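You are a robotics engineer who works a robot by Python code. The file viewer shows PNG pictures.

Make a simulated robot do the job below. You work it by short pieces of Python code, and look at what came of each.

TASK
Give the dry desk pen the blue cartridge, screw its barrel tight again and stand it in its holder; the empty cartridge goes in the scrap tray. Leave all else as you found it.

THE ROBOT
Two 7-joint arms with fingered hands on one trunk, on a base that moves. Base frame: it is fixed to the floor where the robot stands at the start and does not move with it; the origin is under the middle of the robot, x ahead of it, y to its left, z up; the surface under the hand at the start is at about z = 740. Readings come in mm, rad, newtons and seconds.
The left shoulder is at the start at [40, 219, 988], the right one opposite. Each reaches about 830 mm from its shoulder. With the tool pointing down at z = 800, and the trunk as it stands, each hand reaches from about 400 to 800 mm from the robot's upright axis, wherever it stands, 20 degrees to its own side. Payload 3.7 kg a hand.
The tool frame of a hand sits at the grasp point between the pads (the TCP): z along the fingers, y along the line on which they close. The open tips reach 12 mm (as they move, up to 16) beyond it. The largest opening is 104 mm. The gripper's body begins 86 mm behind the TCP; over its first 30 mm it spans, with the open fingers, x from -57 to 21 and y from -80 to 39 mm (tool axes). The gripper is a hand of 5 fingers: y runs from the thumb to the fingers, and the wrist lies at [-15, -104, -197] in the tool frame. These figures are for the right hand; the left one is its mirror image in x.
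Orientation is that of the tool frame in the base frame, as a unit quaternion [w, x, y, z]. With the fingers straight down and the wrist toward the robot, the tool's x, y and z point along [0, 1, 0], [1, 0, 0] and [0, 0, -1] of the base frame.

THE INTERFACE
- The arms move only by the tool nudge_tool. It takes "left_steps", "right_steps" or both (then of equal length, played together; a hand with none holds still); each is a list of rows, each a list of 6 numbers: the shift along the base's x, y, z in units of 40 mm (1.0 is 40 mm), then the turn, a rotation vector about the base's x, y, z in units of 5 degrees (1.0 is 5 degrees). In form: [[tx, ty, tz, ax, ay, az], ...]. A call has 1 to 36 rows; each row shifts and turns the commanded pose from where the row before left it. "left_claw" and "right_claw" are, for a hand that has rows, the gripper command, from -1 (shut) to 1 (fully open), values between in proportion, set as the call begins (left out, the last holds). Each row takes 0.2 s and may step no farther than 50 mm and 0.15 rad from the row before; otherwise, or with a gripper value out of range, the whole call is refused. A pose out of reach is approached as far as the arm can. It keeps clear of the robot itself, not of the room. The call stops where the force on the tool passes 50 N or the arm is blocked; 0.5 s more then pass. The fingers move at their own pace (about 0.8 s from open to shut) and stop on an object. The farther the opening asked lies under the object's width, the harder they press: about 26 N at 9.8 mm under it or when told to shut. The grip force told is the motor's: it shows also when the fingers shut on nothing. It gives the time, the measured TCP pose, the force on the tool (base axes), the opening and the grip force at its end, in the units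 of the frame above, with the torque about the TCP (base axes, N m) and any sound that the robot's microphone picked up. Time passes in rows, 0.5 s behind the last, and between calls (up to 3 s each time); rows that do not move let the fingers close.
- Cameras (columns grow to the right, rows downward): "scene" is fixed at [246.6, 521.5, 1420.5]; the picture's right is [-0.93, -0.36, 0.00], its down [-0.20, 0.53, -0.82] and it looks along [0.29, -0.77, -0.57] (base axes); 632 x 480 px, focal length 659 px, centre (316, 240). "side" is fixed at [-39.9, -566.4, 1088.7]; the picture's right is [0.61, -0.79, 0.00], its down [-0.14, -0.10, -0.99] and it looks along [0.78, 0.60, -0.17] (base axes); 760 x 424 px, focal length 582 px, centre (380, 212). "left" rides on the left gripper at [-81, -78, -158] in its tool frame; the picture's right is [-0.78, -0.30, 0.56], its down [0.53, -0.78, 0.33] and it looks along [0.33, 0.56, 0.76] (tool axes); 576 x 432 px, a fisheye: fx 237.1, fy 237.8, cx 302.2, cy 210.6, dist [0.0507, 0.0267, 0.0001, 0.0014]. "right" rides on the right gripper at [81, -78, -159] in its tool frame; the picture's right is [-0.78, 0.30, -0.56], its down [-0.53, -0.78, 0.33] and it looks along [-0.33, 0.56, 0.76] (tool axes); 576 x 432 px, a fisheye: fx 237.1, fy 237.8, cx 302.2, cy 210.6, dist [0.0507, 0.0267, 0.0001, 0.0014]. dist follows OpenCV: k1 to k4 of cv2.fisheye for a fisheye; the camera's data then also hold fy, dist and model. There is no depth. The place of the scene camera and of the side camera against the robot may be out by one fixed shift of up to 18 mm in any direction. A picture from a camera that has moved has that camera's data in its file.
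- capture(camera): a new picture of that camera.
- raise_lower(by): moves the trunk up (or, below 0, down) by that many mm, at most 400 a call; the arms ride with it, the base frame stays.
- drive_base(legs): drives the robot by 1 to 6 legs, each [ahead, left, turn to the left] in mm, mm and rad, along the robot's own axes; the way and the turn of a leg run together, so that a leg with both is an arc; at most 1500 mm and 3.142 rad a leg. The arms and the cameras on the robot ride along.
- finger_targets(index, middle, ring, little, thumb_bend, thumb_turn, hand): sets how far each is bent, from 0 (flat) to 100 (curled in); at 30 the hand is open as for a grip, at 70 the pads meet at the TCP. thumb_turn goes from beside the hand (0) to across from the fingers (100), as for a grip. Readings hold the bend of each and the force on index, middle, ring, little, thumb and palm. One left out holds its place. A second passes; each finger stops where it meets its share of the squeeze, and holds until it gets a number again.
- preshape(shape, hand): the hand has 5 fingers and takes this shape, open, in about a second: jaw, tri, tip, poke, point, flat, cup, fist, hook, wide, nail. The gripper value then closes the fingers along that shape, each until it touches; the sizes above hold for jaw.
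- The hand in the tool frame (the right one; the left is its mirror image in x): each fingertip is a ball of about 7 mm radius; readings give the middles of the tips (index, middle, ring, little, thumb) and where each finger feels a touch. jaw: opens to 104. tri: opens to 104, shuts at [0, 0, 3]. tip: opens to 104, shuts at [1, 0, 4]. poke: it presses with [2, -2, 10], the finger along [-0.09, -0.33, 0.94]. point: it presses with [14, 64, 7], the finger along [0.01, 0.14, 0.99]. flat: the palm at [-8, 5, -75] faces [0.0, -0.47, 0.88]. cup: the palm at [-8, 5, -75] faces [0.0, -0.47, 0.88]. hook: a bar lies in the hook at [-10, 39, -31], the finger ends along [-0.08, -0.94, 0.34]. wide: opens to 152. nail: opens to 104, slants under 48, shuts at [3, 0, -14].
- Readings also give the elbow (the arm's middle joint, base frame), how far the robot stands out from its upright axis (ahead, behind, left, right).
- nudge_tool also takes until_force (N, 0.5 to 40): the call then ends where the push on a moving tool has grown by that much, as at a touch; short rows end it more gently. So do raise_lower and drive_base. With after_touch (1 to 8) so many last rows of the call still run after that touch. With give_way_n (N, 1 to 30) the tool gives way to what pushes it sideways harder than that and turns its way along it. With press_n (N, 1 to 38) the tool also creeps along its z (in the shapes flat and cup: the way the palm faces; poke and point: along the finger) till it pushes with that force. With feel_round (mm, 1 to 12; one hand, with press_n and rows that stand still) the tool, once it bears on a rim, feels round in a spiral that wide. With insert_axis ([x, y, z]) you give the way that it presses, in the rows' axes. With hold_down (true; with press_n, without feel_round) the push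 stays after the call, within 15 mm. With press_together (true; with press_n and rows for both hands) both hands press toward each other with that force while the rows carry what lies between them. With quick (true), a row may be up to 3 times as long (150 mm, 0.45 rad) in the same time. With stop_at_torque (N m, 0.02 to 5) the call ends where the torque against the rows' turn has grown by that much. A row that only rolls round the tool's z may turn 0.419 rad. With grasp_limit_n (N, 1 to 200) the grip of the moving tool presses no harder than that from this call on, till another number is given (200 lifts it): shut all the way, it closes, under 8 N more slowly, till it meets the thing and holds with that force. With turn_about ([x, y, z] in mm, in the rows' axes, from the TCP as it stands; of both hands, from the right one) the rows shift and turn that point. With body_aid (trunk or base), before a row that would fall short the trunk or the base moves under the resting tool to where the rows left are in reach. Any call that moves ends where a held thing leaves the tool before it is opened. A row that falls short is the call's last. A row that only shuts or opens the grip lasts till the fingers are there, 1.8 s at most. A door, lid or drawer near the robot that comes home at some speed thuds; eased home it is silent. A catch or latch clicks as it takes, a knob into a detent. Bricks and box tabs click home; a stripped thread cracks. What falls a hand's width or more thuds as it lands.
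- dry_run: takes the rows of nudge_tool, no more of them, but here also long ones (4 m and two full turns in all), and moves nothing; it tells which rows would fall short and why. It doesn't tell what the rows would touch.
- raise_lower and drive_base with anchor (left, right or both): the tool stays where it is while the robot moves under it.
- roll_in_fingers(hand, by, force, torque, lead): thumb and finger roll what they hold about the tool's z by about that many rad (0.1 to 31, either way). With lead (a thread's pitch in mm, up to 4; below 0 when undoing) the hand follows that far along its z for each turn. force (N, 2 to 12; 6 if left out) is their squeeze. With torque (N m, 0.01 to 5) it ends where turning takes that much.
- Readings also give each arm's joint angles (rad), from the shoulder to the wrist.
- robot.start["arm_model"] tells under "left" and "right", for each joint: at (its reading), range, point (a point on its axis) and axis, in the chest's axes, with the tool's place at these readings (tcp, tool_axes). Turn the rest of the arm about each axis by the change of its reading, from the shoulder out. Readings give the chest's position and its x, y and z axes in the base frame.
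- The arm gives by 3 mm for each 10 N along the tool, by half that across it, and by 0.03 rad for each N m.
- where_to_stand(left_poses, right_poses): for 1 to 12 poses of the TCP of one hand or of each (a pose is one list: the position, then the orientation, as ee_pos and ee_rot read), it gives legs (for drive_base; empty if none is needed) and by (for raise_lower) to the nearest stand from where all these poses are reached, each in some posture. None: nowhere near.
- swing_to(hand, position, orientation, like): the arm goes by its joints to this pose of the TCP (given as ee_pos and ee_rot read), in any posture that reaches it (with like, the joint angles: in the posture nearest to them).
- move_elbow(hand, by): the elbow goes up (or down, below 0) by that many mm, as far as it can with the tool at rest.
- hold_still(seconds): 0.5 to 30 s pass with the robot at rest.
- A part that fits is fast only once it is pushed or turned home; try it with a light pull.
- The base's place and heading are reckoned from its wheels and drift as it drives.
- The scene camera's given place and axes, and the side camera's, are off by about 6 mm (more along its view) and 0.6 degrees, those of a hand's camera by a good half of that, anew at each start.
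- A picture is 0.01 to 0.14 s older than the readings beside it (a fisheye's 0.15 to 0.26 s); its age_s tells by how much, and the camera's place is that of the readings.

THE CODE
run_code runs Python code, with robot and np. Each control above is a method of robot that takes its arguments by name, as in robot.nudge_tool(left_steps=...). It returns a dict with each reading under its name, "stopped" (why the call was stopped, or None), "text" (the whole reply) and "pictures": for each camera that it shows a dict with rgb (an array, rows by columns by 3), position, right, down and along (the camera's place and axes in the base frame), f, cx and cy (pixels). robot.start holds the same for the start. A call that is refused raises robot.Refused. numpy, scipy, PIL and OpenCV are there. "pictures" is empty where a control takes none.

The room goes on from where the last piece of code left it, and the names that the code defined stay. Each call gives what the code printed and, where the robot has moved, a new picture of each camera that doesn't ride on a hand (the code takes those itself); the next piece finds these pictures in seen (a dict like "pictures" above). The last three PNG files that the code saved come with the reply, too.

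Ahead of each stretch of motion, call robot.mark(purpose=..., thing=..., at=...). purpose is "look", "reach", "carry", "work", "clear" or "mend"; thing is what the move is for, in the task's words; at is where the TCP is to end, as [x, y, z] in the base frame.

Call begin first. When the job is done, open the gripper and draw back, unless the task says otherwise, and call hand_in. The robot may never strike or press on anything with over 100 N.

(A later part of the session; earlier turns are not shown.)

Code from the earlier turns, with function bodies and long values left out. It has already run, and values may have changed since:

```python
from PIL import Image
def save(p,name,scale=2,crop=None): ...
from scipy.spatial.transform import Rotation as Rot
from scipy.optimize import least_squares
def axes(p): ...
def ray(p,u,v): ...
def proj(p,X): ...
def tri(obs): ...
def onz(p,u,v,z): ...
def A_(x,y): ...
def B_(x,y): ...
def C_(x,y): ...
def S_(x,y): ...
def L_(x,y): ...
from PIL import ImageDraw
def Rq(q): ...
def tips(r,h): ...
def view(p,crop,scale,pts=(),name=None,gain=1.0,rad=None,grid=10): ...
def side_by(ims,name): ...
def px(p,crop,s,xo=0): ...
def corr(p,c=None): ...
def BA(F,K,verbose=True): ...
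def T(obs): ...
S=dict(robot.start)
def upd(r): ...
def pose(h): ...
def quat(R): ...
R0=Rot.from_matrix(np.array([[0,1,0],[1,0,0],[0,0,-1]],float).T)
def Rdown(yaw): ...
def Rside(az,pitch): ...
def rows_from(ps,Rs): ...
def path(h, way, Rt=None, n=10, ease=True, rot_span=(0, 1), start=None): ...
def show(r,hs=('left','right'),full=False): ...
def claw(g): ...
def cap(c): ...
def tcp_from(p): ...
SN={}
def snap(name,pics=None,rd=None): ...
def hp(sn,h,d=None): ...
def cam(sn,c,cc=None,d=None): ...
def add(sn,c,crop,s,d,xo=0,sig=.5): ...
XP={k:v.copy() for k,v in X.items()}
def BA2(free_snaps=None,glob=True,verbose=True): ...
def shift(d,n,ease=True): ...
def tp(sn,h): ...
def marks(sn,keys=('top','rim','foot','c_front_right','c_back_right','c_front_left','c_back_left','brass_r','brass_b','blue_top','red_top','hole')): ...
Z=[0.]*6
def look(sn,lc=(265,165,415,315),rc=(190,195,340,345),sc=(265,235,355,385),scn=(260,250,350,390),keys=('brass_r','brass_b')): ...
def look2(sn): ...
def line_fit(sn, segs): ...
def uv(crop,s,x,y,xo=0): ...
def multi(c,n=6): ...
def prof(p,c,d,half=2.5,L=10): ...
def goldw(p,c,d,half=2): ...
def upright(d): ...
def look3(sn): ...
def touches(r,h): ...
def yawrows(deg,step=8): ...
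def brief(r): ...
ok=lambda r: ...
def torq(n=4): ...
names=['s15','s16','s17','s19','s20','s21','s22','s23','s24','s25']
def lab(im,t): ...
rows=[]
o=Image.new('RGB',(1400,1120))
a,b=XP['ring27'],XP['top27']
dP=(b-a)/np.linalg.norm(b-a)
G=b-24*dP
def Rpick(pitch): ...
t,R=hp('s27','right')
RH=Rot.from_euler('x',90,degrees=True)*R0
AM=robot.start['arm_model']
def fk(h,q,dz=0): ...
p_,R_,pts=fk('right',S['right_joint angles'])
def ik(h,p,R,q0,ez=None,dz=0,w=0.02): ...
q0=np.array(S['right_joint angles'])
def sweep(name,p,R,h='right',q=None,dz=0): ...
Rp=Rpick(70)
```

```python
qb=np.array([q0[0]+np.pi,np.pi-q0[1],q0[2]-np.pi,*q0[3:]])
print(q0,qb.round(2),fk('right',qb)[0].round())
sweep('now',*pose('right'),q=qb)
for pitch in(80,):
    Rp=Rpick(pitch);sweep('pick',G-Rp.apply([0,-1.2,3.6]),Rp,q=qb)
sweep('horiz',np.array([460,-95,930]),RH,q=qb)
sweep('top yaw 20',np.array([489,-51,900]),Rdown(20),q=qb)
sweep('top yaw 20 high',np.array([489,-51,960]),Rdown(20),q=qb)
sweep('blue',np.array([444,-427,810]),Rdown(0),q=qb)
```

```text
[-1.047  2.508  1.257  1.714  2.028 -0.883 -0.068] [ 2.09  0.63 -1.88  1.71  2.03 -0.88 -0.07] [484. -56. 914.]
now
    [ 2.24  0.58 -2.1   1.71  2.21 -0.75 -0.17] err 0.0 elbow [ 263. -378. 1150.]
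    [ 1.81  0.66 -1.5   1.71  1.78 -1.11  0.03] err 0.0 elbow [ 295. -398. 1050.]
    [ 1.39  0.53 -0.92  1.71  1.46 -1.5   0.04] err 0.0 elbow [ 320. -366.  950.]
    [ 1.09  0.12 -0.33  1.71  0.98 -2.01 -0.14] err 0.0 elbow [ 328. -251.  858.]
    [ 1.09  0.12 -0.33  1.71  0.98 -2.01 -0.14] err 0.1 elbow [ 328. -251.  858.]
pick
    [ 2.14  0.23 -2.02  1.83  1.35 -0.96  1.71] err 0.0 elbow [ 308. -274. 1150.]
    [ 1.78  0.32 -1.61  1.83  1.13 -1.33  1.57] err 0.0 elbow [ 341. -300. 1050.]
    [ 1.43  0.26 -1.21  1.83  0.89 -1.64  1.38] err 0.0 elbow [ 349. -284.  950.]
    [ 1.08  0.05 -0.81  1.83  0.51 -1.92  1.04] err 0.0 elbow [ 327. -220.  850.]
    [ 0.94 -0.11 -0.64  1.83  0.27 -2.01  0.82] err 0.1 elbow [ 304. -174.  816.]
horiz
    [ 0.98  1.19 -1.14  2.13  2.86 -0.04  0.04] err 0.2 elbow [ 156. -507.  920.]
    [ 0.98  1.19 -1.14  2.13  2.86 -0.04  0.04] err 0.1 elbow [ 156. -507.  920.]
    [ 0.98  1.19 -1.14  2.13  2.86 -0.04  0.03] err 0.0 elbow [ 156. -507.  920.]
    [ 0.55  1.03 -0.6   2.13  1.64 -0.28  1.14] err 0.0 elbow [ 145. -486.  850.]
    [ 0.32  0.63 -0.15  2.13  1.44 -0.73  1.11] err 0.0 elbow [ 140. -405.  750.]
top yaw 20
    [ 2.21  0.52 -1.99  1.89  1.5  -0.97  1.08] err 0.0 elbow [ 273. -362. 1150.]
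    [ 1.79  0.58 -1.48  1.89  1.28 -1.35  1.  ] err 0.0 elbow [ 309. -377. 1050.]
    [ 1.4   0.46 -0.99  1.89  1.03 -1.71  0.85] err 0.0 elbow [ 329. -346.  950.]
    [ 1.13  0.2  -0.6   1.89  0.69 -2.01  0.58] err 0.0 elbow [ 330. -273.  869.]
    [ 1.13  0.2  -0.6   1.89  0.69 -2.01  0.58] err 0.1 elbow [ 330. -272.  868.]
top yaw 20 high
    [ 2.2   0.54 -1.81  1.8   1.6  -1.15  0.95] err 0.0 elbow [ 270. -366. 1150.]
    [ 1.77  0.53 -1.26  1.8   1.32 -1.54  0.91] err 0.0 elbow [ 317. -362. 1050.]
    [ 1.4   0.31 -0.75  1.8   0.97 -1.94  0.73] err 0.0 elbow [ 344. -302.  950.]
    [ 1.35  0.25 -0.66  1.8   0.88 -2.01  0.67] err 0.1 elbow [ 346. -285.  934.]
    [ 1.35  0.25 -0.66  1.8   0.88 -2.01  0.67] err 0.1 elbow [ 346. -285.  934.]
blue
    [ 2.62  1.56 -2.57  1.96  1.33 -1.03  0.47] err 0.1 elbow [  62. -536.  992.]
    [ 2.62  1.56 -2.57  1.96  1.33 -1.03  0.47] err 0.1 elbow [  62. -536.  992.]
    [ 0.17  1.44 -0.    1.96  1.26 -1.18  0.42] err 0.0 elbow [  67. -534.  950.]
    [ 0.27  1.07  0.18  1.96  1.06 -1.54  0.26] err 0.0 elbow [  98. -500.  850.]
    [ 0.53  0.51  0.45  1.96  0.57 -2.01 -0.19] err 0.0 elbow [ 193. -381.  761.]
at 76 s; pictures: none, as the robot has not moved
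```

```python
t,R=pose('right')
def short(txt): return txt.split('\n')[0][:330]
for x in(440,):
  base=path('right',[[x,-150,980],[x,-95,930]],RH,n=12)
  for s in(1,-1):
    print(x,s,short(robot.dry_run(right_steps=base+[[0,0,0,0,s*2.4,0]]*24)['text']))
def roll_range(h,p,R,q,dz=0,ax=np.array([0,1,0])):
    out=[]
    for s in(1,-1):
        qq=q.copy();k=0
        while k<300:
            q2,e,el=ik(h,p,Rot.from_rotvec(ax*np.radians(s*(k+10)))*R,qq,None,dz,w=0.5)
            if e>1.5:break
            k+=10;qq=q2
        out.append((s*k,qq.round(2)))
    return out
for dz in(0,120):
    qa,e,el=ik('right',np.array([450,-95,930]),RH,q0,1100+dz,dz);print('A',dz,e.round(1),roll_range('right',np.array([450,-95,930]),RH,qa,dz))
    qc,e,el=ik('right',np.array([450,-95,930]),RH,np.array([.55,1.03,-.6,2.13,1.64,-.28,1.14]),820+dz,dz);print('B',dz,e.round(1),roll_range('right',np.array([450,-95,930]),RH,qc,dz))
Rp=Rpick(80)
for dz in(80,120,160):
    q,e,el=ik('right',G-Rp.apply([0,-1.2,3.6]),Rp,q0,1200+dz,dz);print('pick',dz,q.round(2),e.round(1))
```

```text
440 1 right hand would fall short: row 9, 10, 11, 12, 13, 14, 23, 24, 25, 26, 27, 28, 29, 30, 31, 32, 33, 34, 35, 36 (row 9: joint 1, 5 at its end (1 is at the shoulder); short by 11.0 mm and 0.122 rad; another posture of the arm reaches the last pose; with body_aid the robot looks for a place from which the rows are in reach)
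440 -1 right hand would fall short: row 9, 10, 11, 12, 13, 14, 15, 16, 17, 18, 19, 20, 21, 22, 23, 24, 25, 26, 27, 28, 29, 30, 31, 32 (row 9: joint 1, 5 at its end (1 is at the shoulder); short by 11.0 mm and 0.122 rad; another posture of the arm reaches the last pose; with body_aid the robot looks for a place from which the rows are i
A 0 0.0 [(40, array([-0.55,  2.48,  0.16,  2.14,  1.35,  0.5 ,  2.68])), (-60, array([-1.15,  2.53,  0.33,  1.81,  1.5 ,  1.59,  0.83]))]
B 0 0.0 [(160, array([ 1.33,  0.74, -1.18,  1.31,  2.72, -1.7 ,  3.  ])), (-210, array([ 0.96,  0.42, -0.31,  1.38,  2.13, -2.01, -3.  ]))]
A 120 7.3 [(60, array([-0.89,  2.57,  0.18,  2.  ,  1.23,  0.57,  2.92])), (0, array([-1.15,  2.57,  0.17,  2.01,  1.78,  1.18,  1.44]))]
B 120 0.0 [(180, array([ 1.19,  0.64, -1.41,  1.08,  2.86, -1.78,  2.92])), (-180, array([ 0.82,  0.42, -0.51,  1.08,  2.29, -2.01, -2.99]))]
pick 80 [-1.15  2.57  1.05  2.08  0.95 -0.73  1.81] 82.5
pick 120 [-1.15  2.57  0.94  2.09  0.84 -0.65  1.91] 97.3
pick 160 [-1.15  2.57  0.85  2.09  0.72 -0.58  2.  ] 115.5
at 76 s; pictures: scene, side
```

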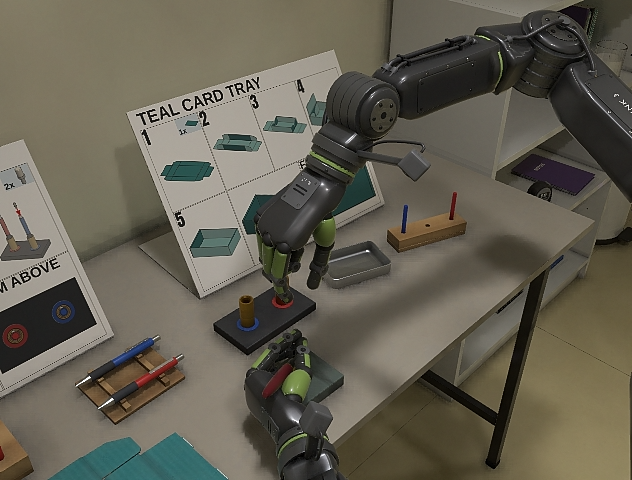

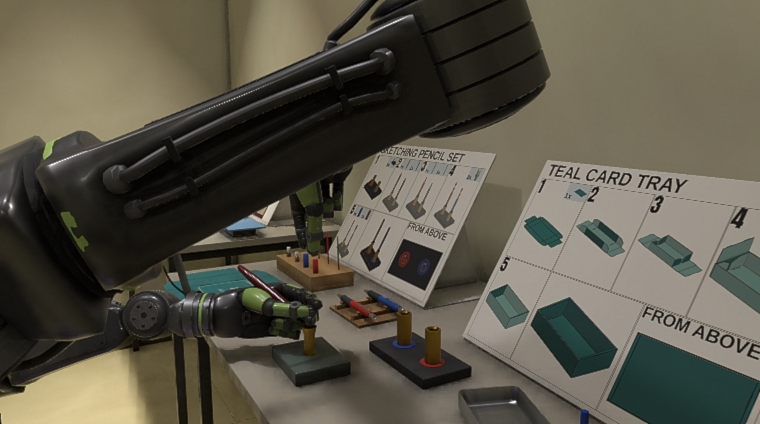

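```python
q0=np.array(S['right_joint angles'])
def jpath(qa,qb_,n=10):
    for s in np.linspace(0,1,n+1):
        p,R,pts=fk('right',qa+(qb_-qa)*s);print('   ',round(s,1),p.round(),'z',R.apply([0,0,1]).round(2),'elb',pts[3].round(),'wr',pts[5].round())
for W,Rw in[(np.array([400,-330,960]),Rot.from_euler('x',30,degrees=True)*R0),(np.array([380,-250,980]),Rot.from_euler('x',50,degrees=True)*R0)]:
    qB,e,el=ik('right',W,Rw,np.array([0.3,1.3,-0.1,2.0,1.4,-0.9,0.8]),900)
    qA,eA,elA=ik('right',W,Rw,q0,1030)
    print(W,'B',qB.round(2),round(e,1),el.round(),'A',qA.round(2),round(eA,1),elA.round());jpath(q0,qB,6)
```

```text
[ 400 -330  960] B [ 0.57  1.18  0.21  2.    1.63 -1.63  0.71] 0.0 [ 119. -514.  900.] A [-1.15  1.54  1.64  2.    1.88 -1.22  0.63] 0.0 [  50. -537.  994.]
    0.0 [485. -56. 914.] z [-0.  0. -1.] elb [ 274. -392. 1116.] wr [ 447. -154. 1111.]
    0.2 [ 494. -185.  965.] z [ 0.04 -0.08 -1.  ] elb [ 202. -447. 1139.] wr [ 419. -251. 1165.]
    0.3 [ 469. -291.  998.] z [ 0.04 -0.05 -1.  ] elb [ 131. -491. 1125.] wr [ 372. -339. 1194.]
    0.5 [ 432. -362. 1003.] z [ 0.04  0.06 -1.  ] elb [  78. -521. 1080.] wr [ 324. -408. 1193.]
    0.7 [ 404. -390.  986.] z [ 0.04  0.22 -0.97] elb [  56. -535. 1015.] wr [ 291. -451. 1170.]
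    0.8 [ 395. -376.  966.] z [ 0.03  0.38 -0.92] elb [  71. -533.  949.] wr [ 283. -463. 1140.]
    1.0 [ 400. -330.  960.] z [ 0.    0.5  -0.87] elb [ 119. -514.  900.] wr [ 296. -442. 1123.]
[ 380 -250  980] B [ 0.29  1.24  0.36  2.16  1.82 -1.27  0.97] 0.0 [  86. -521.  900.] A [-1.15  1.49  1.58  2.17  2.05 -0.94  0.82] 0.0 [  34. -537.  985.]
    0.0 [485. -56. 914.] z [-0.  0. -1.] elb [ 274. -392. 1116.] wr [ 447. -154. 1111.]
    0.2 [ 487. -157.  953.] z [ 0.  0. -1.] elb [ 210. -445. 1133.] wr [ 420. -239. 1150.]
    0.3 [ 466. -237.  980.] z [ 0.01  0.09 -1.  ] elb [ 146. -487. 1122.] wr [ 378. -315. 1170.]
    0.5 [ 437. -288.  988.] z [ 0.02  0.25 -0.97] elb [  93. -518. 1083.] wr [ 335. -374. 1167.]
    0.7 [ 410. -305.  984.] z [ 0.04  0.44 -0.9 ] elb [  62. -534. 1025.] wr [ 299. -412. 1147.]
    0.8 [ 392. -291.  978.] z [ 0.04  0.62 -0.78] elb [  60. -535.  960.] wr [ 280. -424. 1119.]
    1.0 [ 380. -250.  980.] z [-0.    0.77 -0.64] elb [  86. -521.  900.] wr [ 276. -411. 1095.]
at 76 s; pictures: none, as the robot has not moved
```

```python
W=np.array([400,-220,970.]);Rw=Rot.from_euler('x',35,degrees=True)*R0
qB,e,el=ik('right',W,Rw,np.array([0.5,1.2,0,2.1,1.6,-1.3,0.9]),930);print(qB.round(2),e,el.round());jpath(q0,qB,6)
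robot.mark(purpose='mend',thing='desk pen',at=[400,-220,970])
r=upd(robot.swing_to(hand='right',position=list(W),orientation=quat(Rw),like=list(map(float,qB))))
brief(r);print(r['right_joint angles'],r['right_elbow'],r['chest position'],r['right_ee_rot'])
Rp=Rpick(80);g=G-Rp.apply([0,-1.2,3.6]);pre=g-Rp.apply([0,0,28])
rr=path('right',[pre+[0,-25,45],pre],Rp,n=12,rot_span=(0,.8))
print(robot.dry_run(right_steps=rr+shift(g-pre,3))['text'])
```

```text
[ 0.93  1.19 -0.26  2.19  1.6  -1.44  1.08] 3.1621591369949897e-06 [ 150. -512.  930.]
    0.0 [485. -56. 914.] z [-0.  0. -1.] elb [ 274. -392. 1116.] wr [ 447. -154. 1111.]
    0.2 [ 490. -190.  961.] z [ 0.03 -0.08 -1.  ] elb [ 194. -447. 1147.] wr [ 413. -252. 1162.]
    0.3 [ 461. -292.  989.] z [ 0.03 -0.01 -1.  ] elb [ 115. -491. 1134.] wr [ 361. -338. 1183.]
    0.5 [ 426. -346.  986.] z [ 0.05  0.15 -0.99] elb [  63. -521. 1083.] wr [ 314. -397. 1172.]
    0.7 [ 406. -345.  968.] z [ 0.06  0.34 -0.94] elb [  52. -535. 1016.] wr [ 290. -419. 1144.]
    0.8 [ 403. -297.  959.] z [ 0.04  0.5  -0.86] elb [  85. -532.  957.] wr [ 289. -400. 1122.]
    1.0 [ 400. -220.  970.] z [ 0.    0.57 -0.82] elb [ 150. -512.  930.] wr [ 296. -345. 1123.]
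stopped None t 81.6 []
  l [485.4, -57.2, 819.7] F [-0.7, -0.2, -0.6] T [-0.02, 0.03, 0.01] gap 0.0 ff [0.1, 0.1, 0.1] tips [[-9.6, 6.9, 5.2], [9.9, -1.5, 1.0], [-0.4, 1.8, 1.0]] touch []
  r [400.8, -219.8, 970.1] F [-0.3, -0.1, -0.3] T [0.01, 0.01, 0.05] gap 23.7 ff [0.0, 0.1, 0.0] tips [[0.1, 18.4, 4.2], [0.0, -20.0, 2.6]] touch []
[1.241, 1.37, -0.677, 2.199, 1.689, -1.222, 1.072] [115.8, -529.9, 979.3] [1.0, -0.4, 989.0] [-0.211, 0.675, 0.673, 0.214]
every row is in reach
right fingertips at the last pose, as now bent (base frame): [[497.0, 51.0, 851.0], [476.0, 31.0, 900.0], [474.0, 14.0, 905.0], [474.0, 1.0, 910.0], [458.0, 47.0, 852.0]]
at 82 s; pictures: scene, side
```

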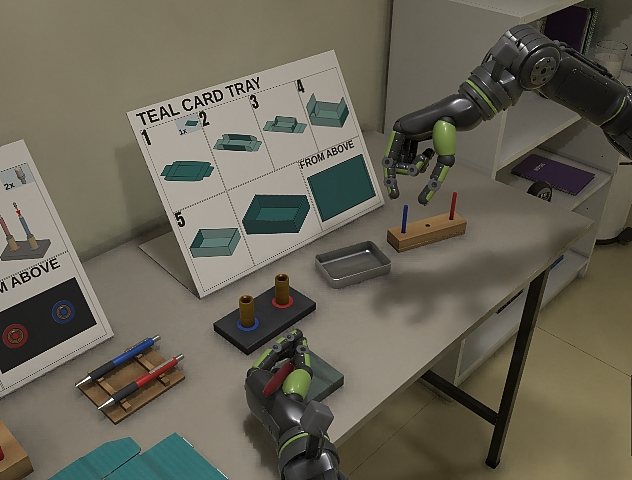

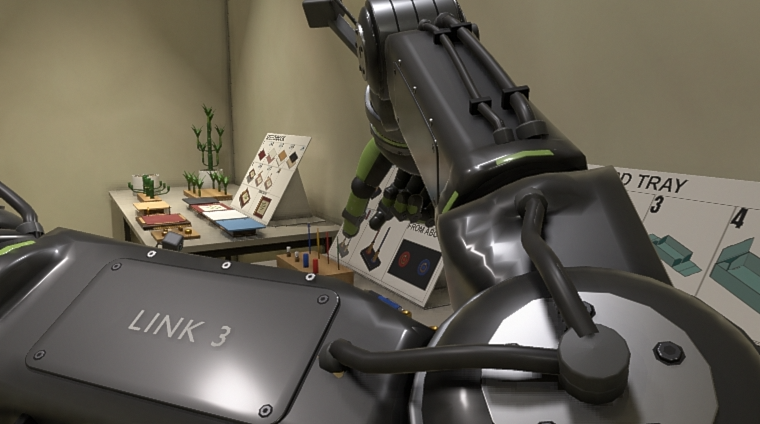

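```python
robot.mark(purpose='mend',thing='desk pen',at=list(g.round(1)))
r=upd(robot.nudge_tool(right_steps=rr,right_claw=claw(26)))
brief(r);print(r['right_joint angles'],r['right_elbow'],r['chest position'],pre)
snap('s28');m=marks('s28',('top27','ring27','brass_b','brass_r'))
view(cam('s28','left'),(150,40,400,290),4.2,m,name='a.png',gain=1.5)
view(cam('s28','right'),(170,170,380,380),5,m,name='b.png',gain=1.4)
side_by([view(cam('s28','side'),(200,215,330,365),6,m,gain=1.5),view(cam('s28','scene'),(215,300,335,450),6,m,gain=1.5)],'c.png')
```

```text
stopped None t 84.9 []
  l [485.9, -56.2, 819.1] F [0.2, -0.1, -0.4] T [0.0, -0.01, -0.04] gap 0.0 ff [0.0, 0.1, 0.0] tips [[-9.6, 6.9, 5.2], [9.9, -1.5, 1.0], [-0.4, 1.8, 1.0]] touch []
  r [479.2, 44.7, 882.6] F [0.2, -0.6, 0.3] T [0.02, -0.02, 0.01] gap 25.7 ff [0.1, 0.0, 0.0] tips [[0.1, 18.4, 4.2], [-0.6, -20.8, 3.3]] touch []
[1.538, 0.288, -1.251, 1.829, 1.0, -1.614, 1.408] [349.6, -291.7, 987.5] [1.9, -0.8, 989.3] [479.34469349  44.0275428  882.97380037]
at 85 s; pictures: scene, side, a.png, b.png, c.png
```

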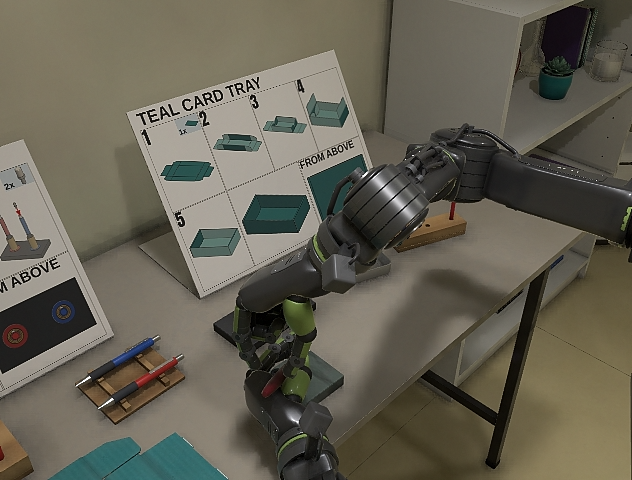

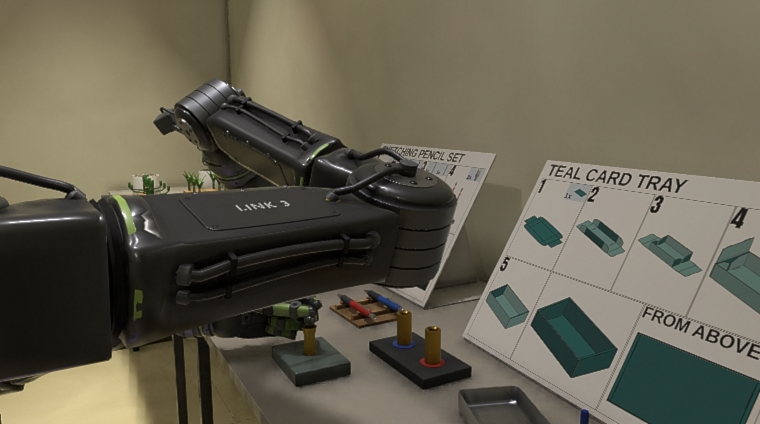

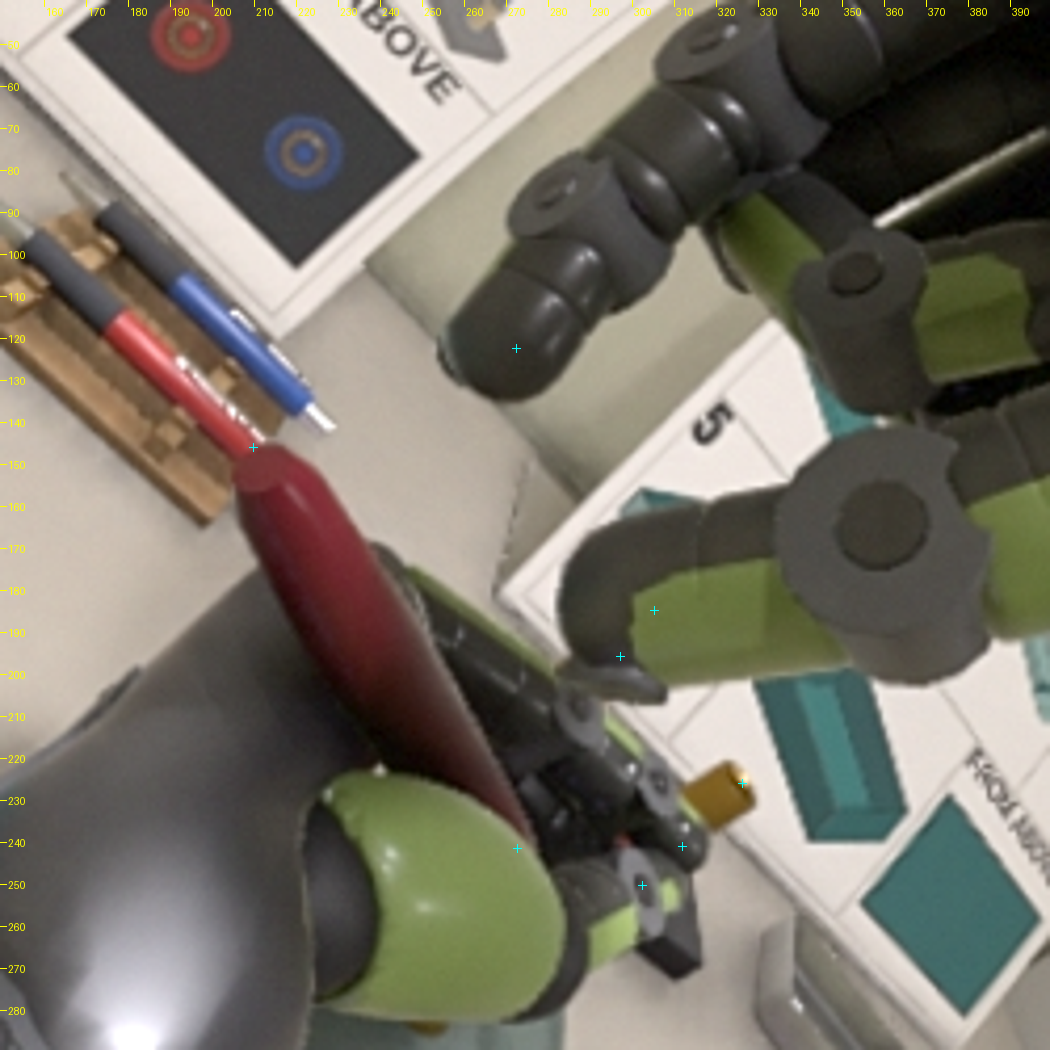

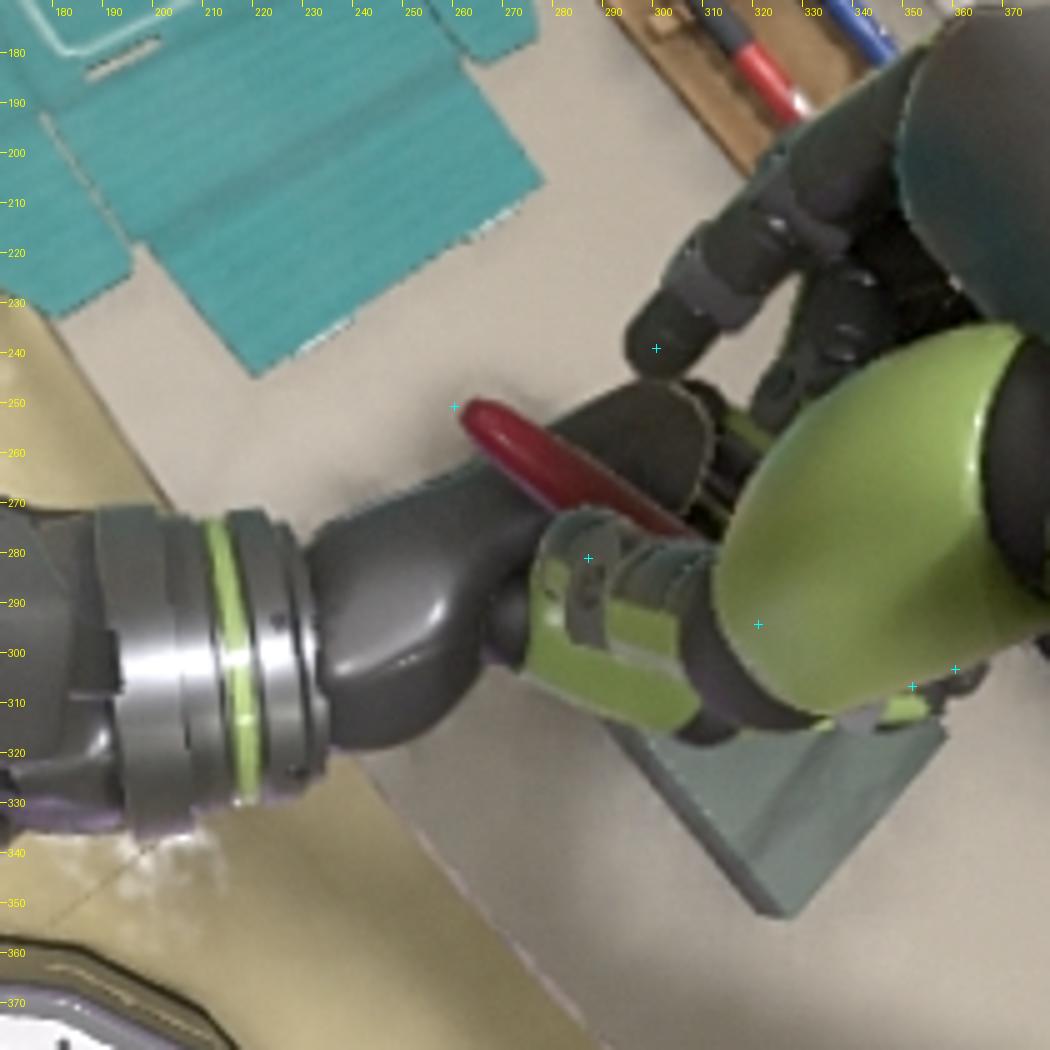

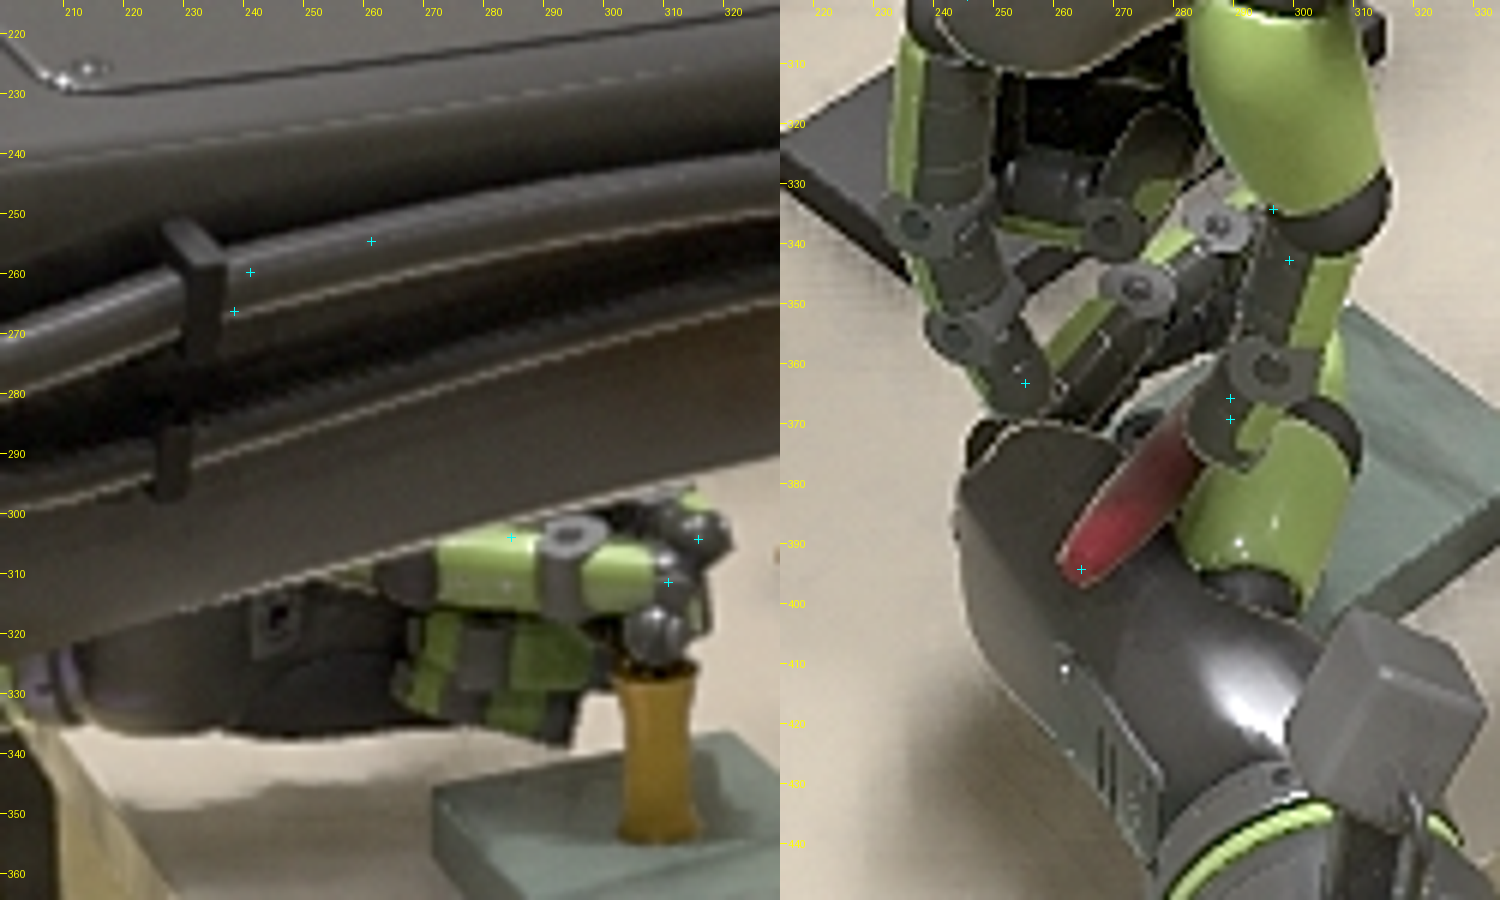

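```python
add('s28','left',(150,40),4.2,{'brass_r':(739,783),'teal_c':(861,902),'card_bl':(496,591),'Ri':(505,345),'Rt':(626,596),'top28':(260,468),'Li':(678,845)})
add('s28','right',(170,170),5,{'top28':(470,413),'cfr27':(789,917),'Ri':(660,345)})
add('s28','scene',(215,300),6,{'top28':(1082,567),'Ri':(1018,384),'Rt':(1222,425)},xo=780)
add('s28','side',(200,215),6,{'Li':(698,538),'Lm':(655,632)})
BA2(['s28'],glob=False)
print(XP['top28'].round(1),XP['top27'].round(1))
def ptline(sn,pts,P0):
    # direction of a line through P0 from image points on it
    N=[]
    for c,u,v in pts:
        o,d=ray(cam(sn,c),u,v);n=np.cross(P0-o,d);N.append(n/np.linalg.norm(n))
    w=np.linalg.svd(np.array(N))[2][-1];return w*np.sign(w[2]),(np.array(N)@w).round(3)
d28,e=ptline('s28',[('left',*uv((150,40),4.2,420,690)),('right',*uv((170,170),5,590,490)),('scene',*uv((215,300),6,1168,462,780))],XP['top28']);print(d28,e,dP)
G=XP['top28']-24*d28;t,R=hp('s28','right');print(G,R.inv().apply(G-t));dl=G-R.apply([0,-1.2,3.6])-t;print(dl)
```

```text
s28 left [484.7 -56.1 819.6] d [-1.2  0.1  0.5] [-0.01 -0.13  0.04]
s28 right [480.6  44.7 881.4] d [ 1.4  0.  -1.2] [-0.02 -0.03 -0.02]
rms 0.5 big [(('s28', 'left', 'Rt'), [1.2, 0.5])]
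[477.8  67.7 859.3] [475.9  71.  862.1]
[-0.11205708  0.9055812   0.40910379] [-0.008 -0.031  0.037] [-0.07312833  0.9011889   0.42721284]
[480.51304218  45.940267   849.48790789] [-4.39712709  0.1963146  31.65866988]
[  1.15828918   0.6721778  -28.40387156]
at 85 s; pictures: none, as the robot has not moved
```

```python
d28=(d28+dP)/np.linalg.norm(d28+dP);G=XP['top28']-21*d28
dl=G-R.apply([0,-1.0,3.6])-t;print(dl,[proj(cam('s27','side'),G+[k,0,-8]).round(1) for k in(-17,17)])
r=upd(robot.nudge_tool(right_steps=shift(dl,5),right_claw=claw(20),until_force=3));brief(r)
snap('s29');m=marks('s29',('top28','brass_r'))
view(cam('s29','left'),(150,60,370,280),4.7,m,name='a.png',gain=1.5)
side_by([view(cam('s29','right'),(250,210,350,310),7,m,gain=1.6),view(cam('s29','scene'),(235,340,315,420),8,m,gain=1.6)],'b.png')
```

```text
[  0.21448207   3.41440345 -27.36743133] [array([242.2, 284.7]), array([261.1, 279.2])]
stopped None t 88.6 []
  l [486.0, -56.2, 819.0] F [-0.3, 0.4, 0.3] T [0.0, -0.01, -0.02] gap 0.0 ff [0.0, 0.1, 0.1] tips [[-9.6, 6.9, 5.2], [9.9, -1.5, 1.0], [-0.4, 1.8, 1.0]] touch []
  r [478.0, 48.4, 855.8] F [0.2, 0.3, 1.0] T [-0.01, -0.01, -0.01] gap 17.2 ff [0.0, 0.0, 0.0] tips [[0.6, 16.7, 4.2], [-0.1, -17.5, 3.4]] touch []
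at 89 s; pictures: scene, side, a.png, b.png
```

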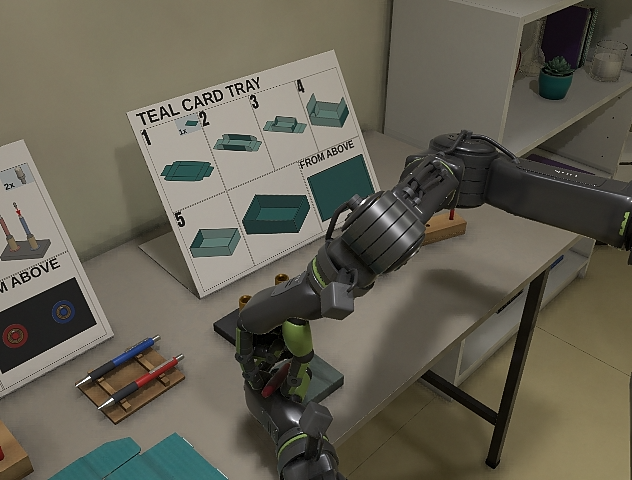

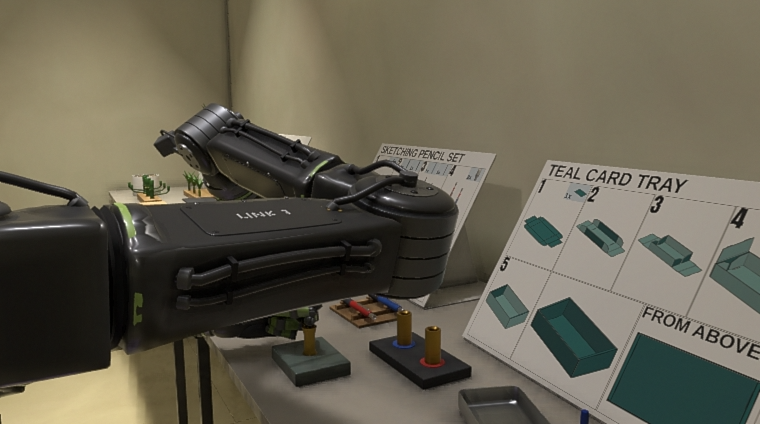

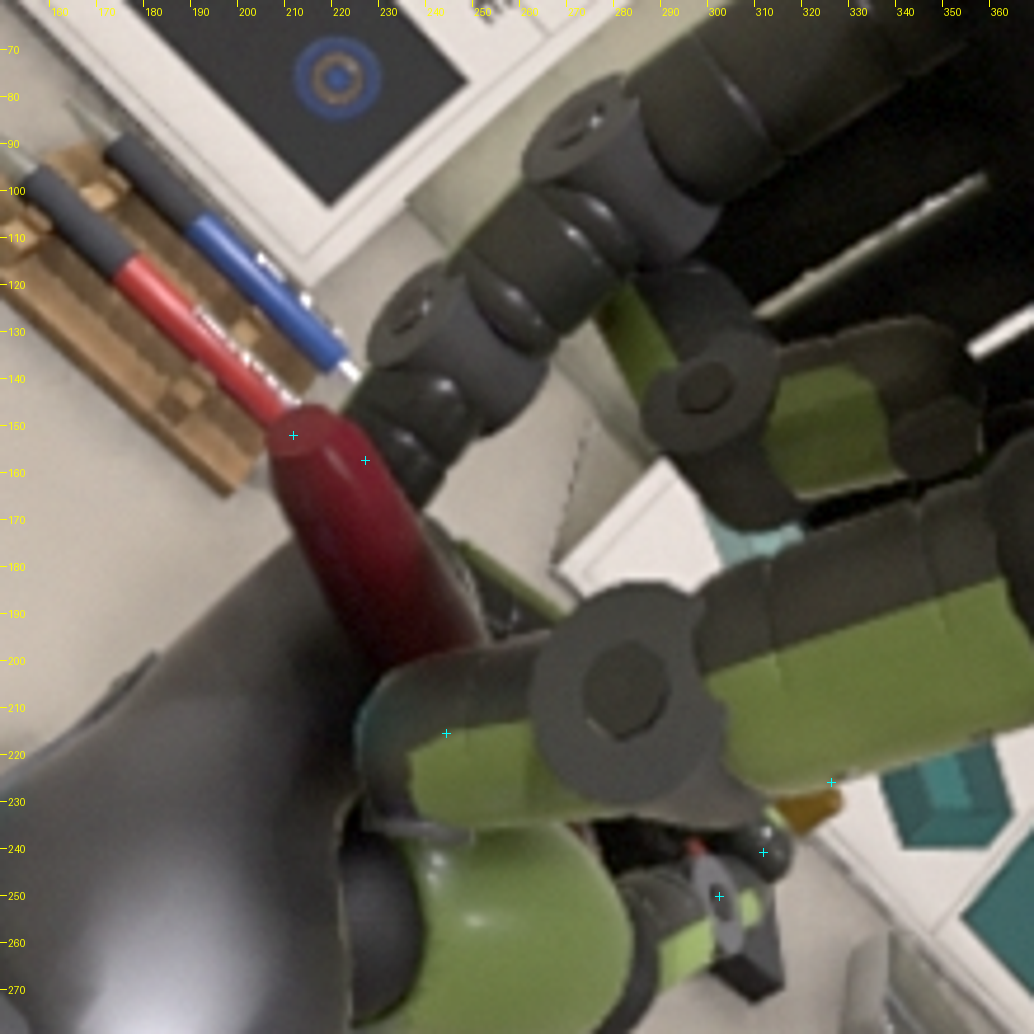

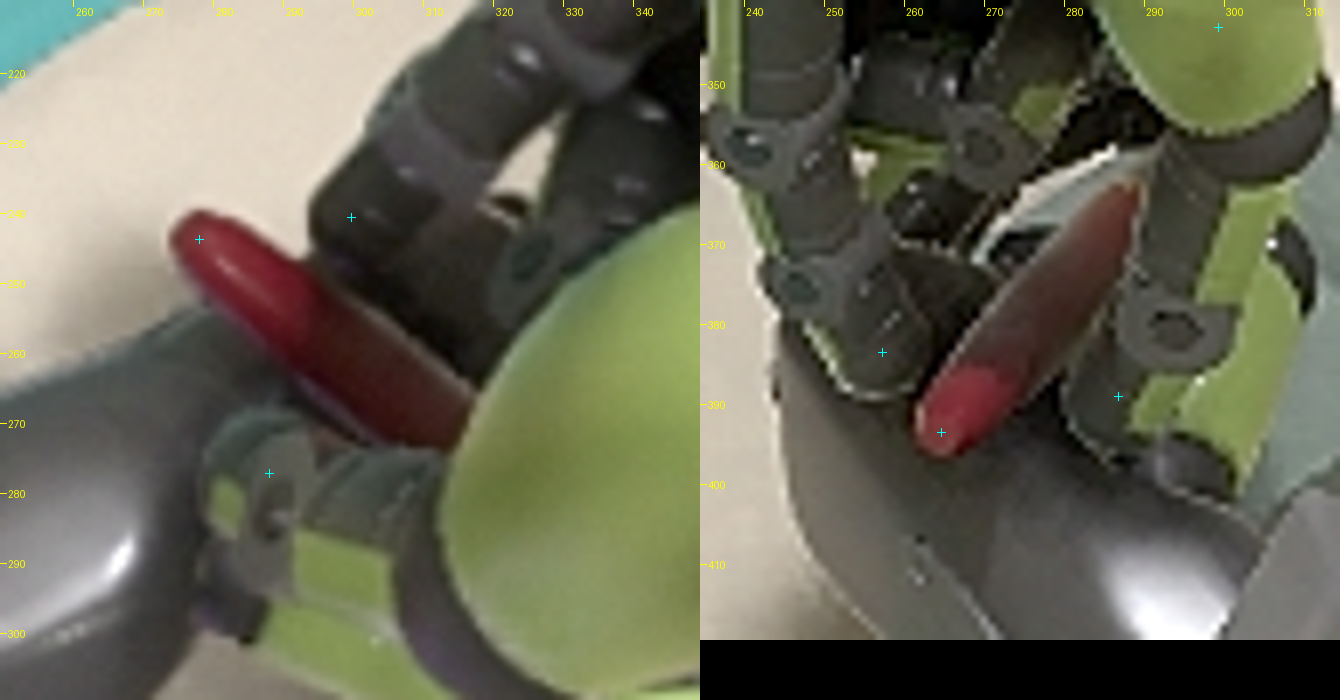

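```python
r=upd(robot.nudge_tool(right_steps=[Z,Z,Z],right_claw=claw(2),grasp_limit_n=6.5));brief(r)
snap('s30');m=marks('s30',('top28','brass_r'))
view(cam('s30','left'),(150,60,370,280),4.7,m,name='a.png',gain=1.5)
side_by([view(cam('s30','right'),(250,210,350,310),7,m,gain=1.6),view(cam('s30','scene'),(235,340,315,420),8,m,gain=1.6)],'b.png')
```

```text
stopped None t 92.0 []
  l [485.9, -56.1, 819.1] F [-0.21, 0.07, -0.37] T [-0.02, 0.02, 0.04] gap 0.0 ff [0.0, 0.0, 0.7] tips [[-9.6, 6.9, 5.2], [9.8, -2.3, 2.7], [-1.9, 0.8, 0.5]] touch [[-12.8, -11.3, -75.5]]
  r [478.4, 47.6, 857.1] F [0.28, 0.19, 0.21] T [-0.01, 0.0, -0.01] gap 2.5 ff [7.1, 0.0, 7.5] tips [[1.0, 9.9, 4.3], [-0.8, -10.9, 3.3]] touch [[0.6, 4.9, 6.3], [0.2, -6.5, 5.4]]
at 92 s; pictures: scene, side, a.png, b.png
```

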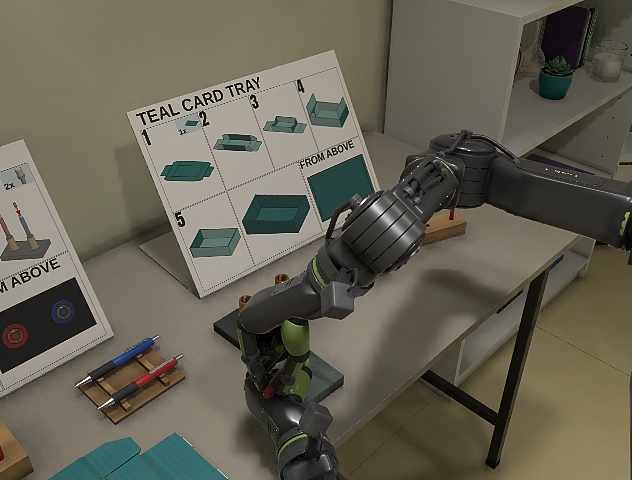

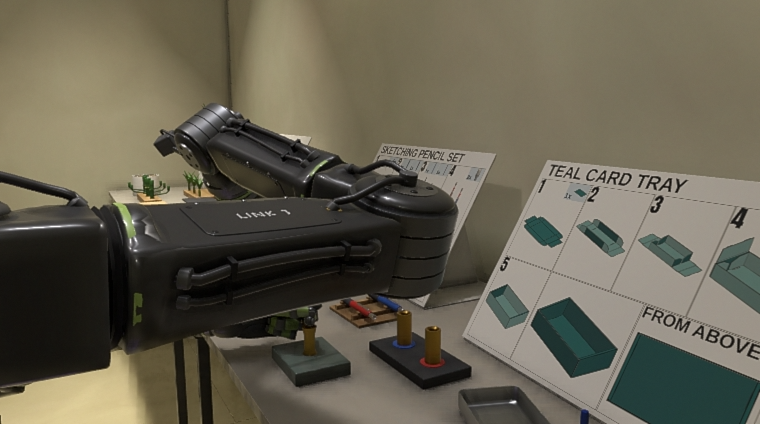

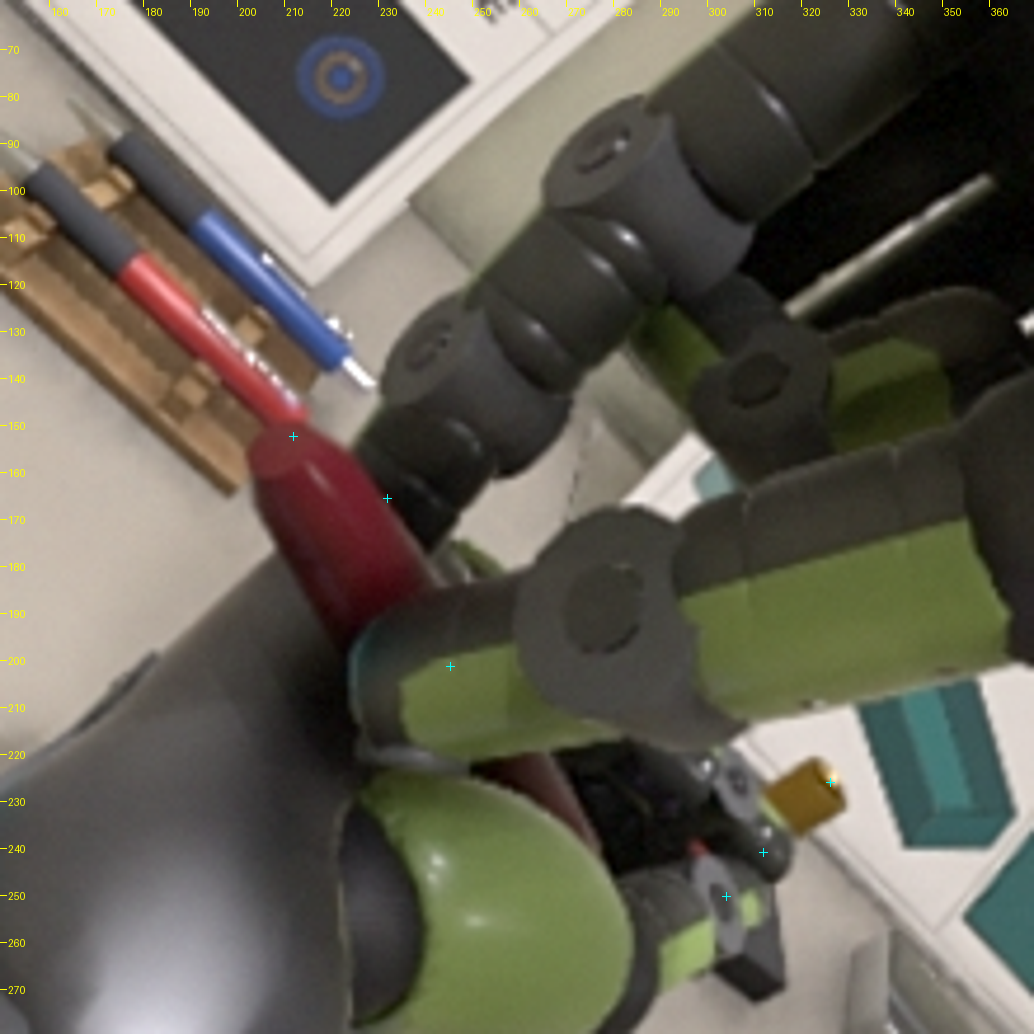

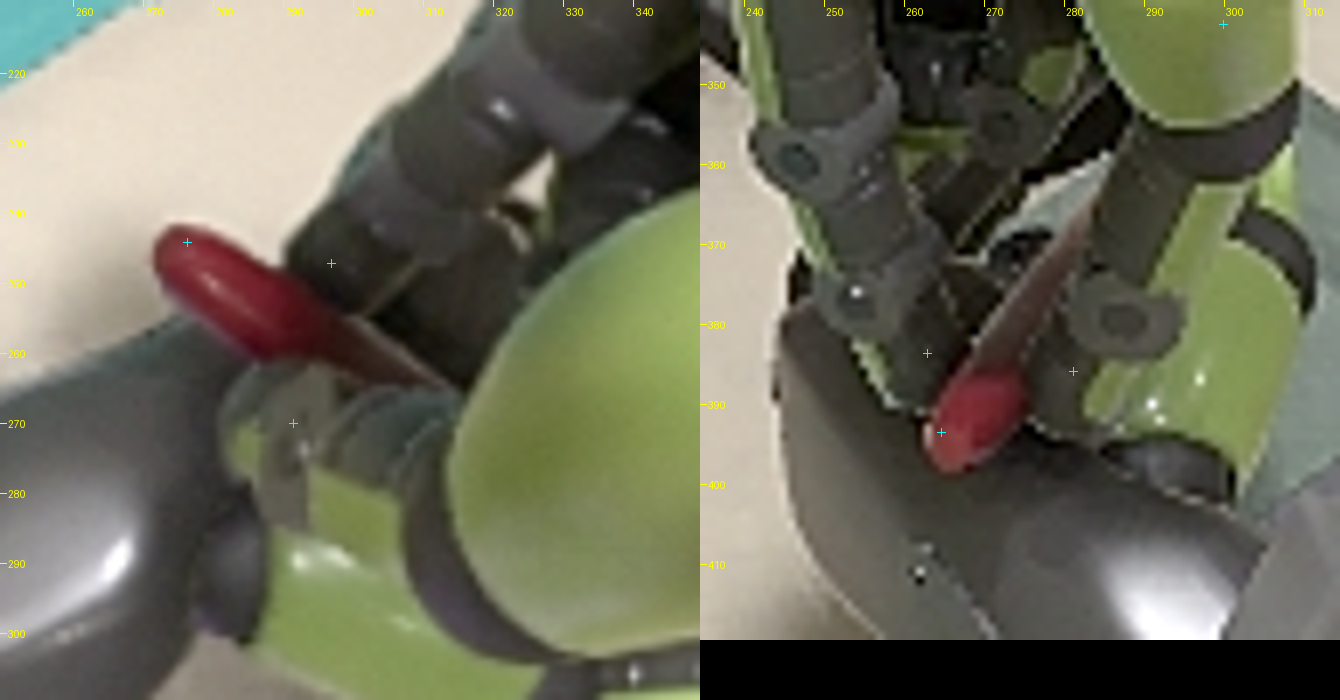

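```python
r=upd(robot.nudge_tool(right_steps=[Z]+shift([0.3,0.4,-3.6],2),right_claw=claw(16)));brief(r)
r=upd(robot.nudge_tool(right_steps=[Z,Z,Z],right_claw=claw(2),grasp_limit_n=6.5));brief(r)
snap('s31');m=marks('s31',('top28','brass_r'))
side_by([view(cam('s31','right'),(250,210,350,310),7,m,gain=1.6),view(cam('s31','scene'),(235,340,315,420),8,m,gain=1.6)],'b.png')
```

```text
stopped None t 95.6 []
  l [485.9, -56.1, 819.2] F [0.1, -0.6, 0.2] T [0.0, 0.03, 0.0] gap 0.0 ff [0.0, 0.0, 0.2] tips [[-9.8, 7.4, 4.9], [9.9, -2.0, 0.9], [-2.5, 1.7, 0.9]] touch []
  r [477.2, 47.1, 851.5] F [-0.6, -0.2, -0.3] T [-0.03, -0.01, 0.01] gap 14.4 ff [0.0, 0.0, 0.0] tips [[-0.1, 15.6, 3.5], [0.0, -16.3, 2.7]] touch []
stopped None t 97.1 []
  l [485.9, -56.2, 819.2] F [-0.04, 0.2, -0.22] T [0.0, 0.03, -0.01] gap 0.0 ff [0.0, 0.1, 0.0] tips [[-9.8, 7.4, 4.9], [9.9, -2.0, 0.9], [-2.5, 1.7, 0.9]] touch []
  r [477.3, 47.0, 851.5] F [0.04, 0.15, 0.25] T [-0.01, -0.03, 0.01] gap 6.7 ff [5.8, 0.1, 5.7] tips [[0.9, 9.9, 3.9], [0.3, -12.1, 3.5]] touch [[-0.6, 5.1, 3.0], [0.6, -6.5, 1.9]]
at 97 s; pictures: scene, side, b.png
```

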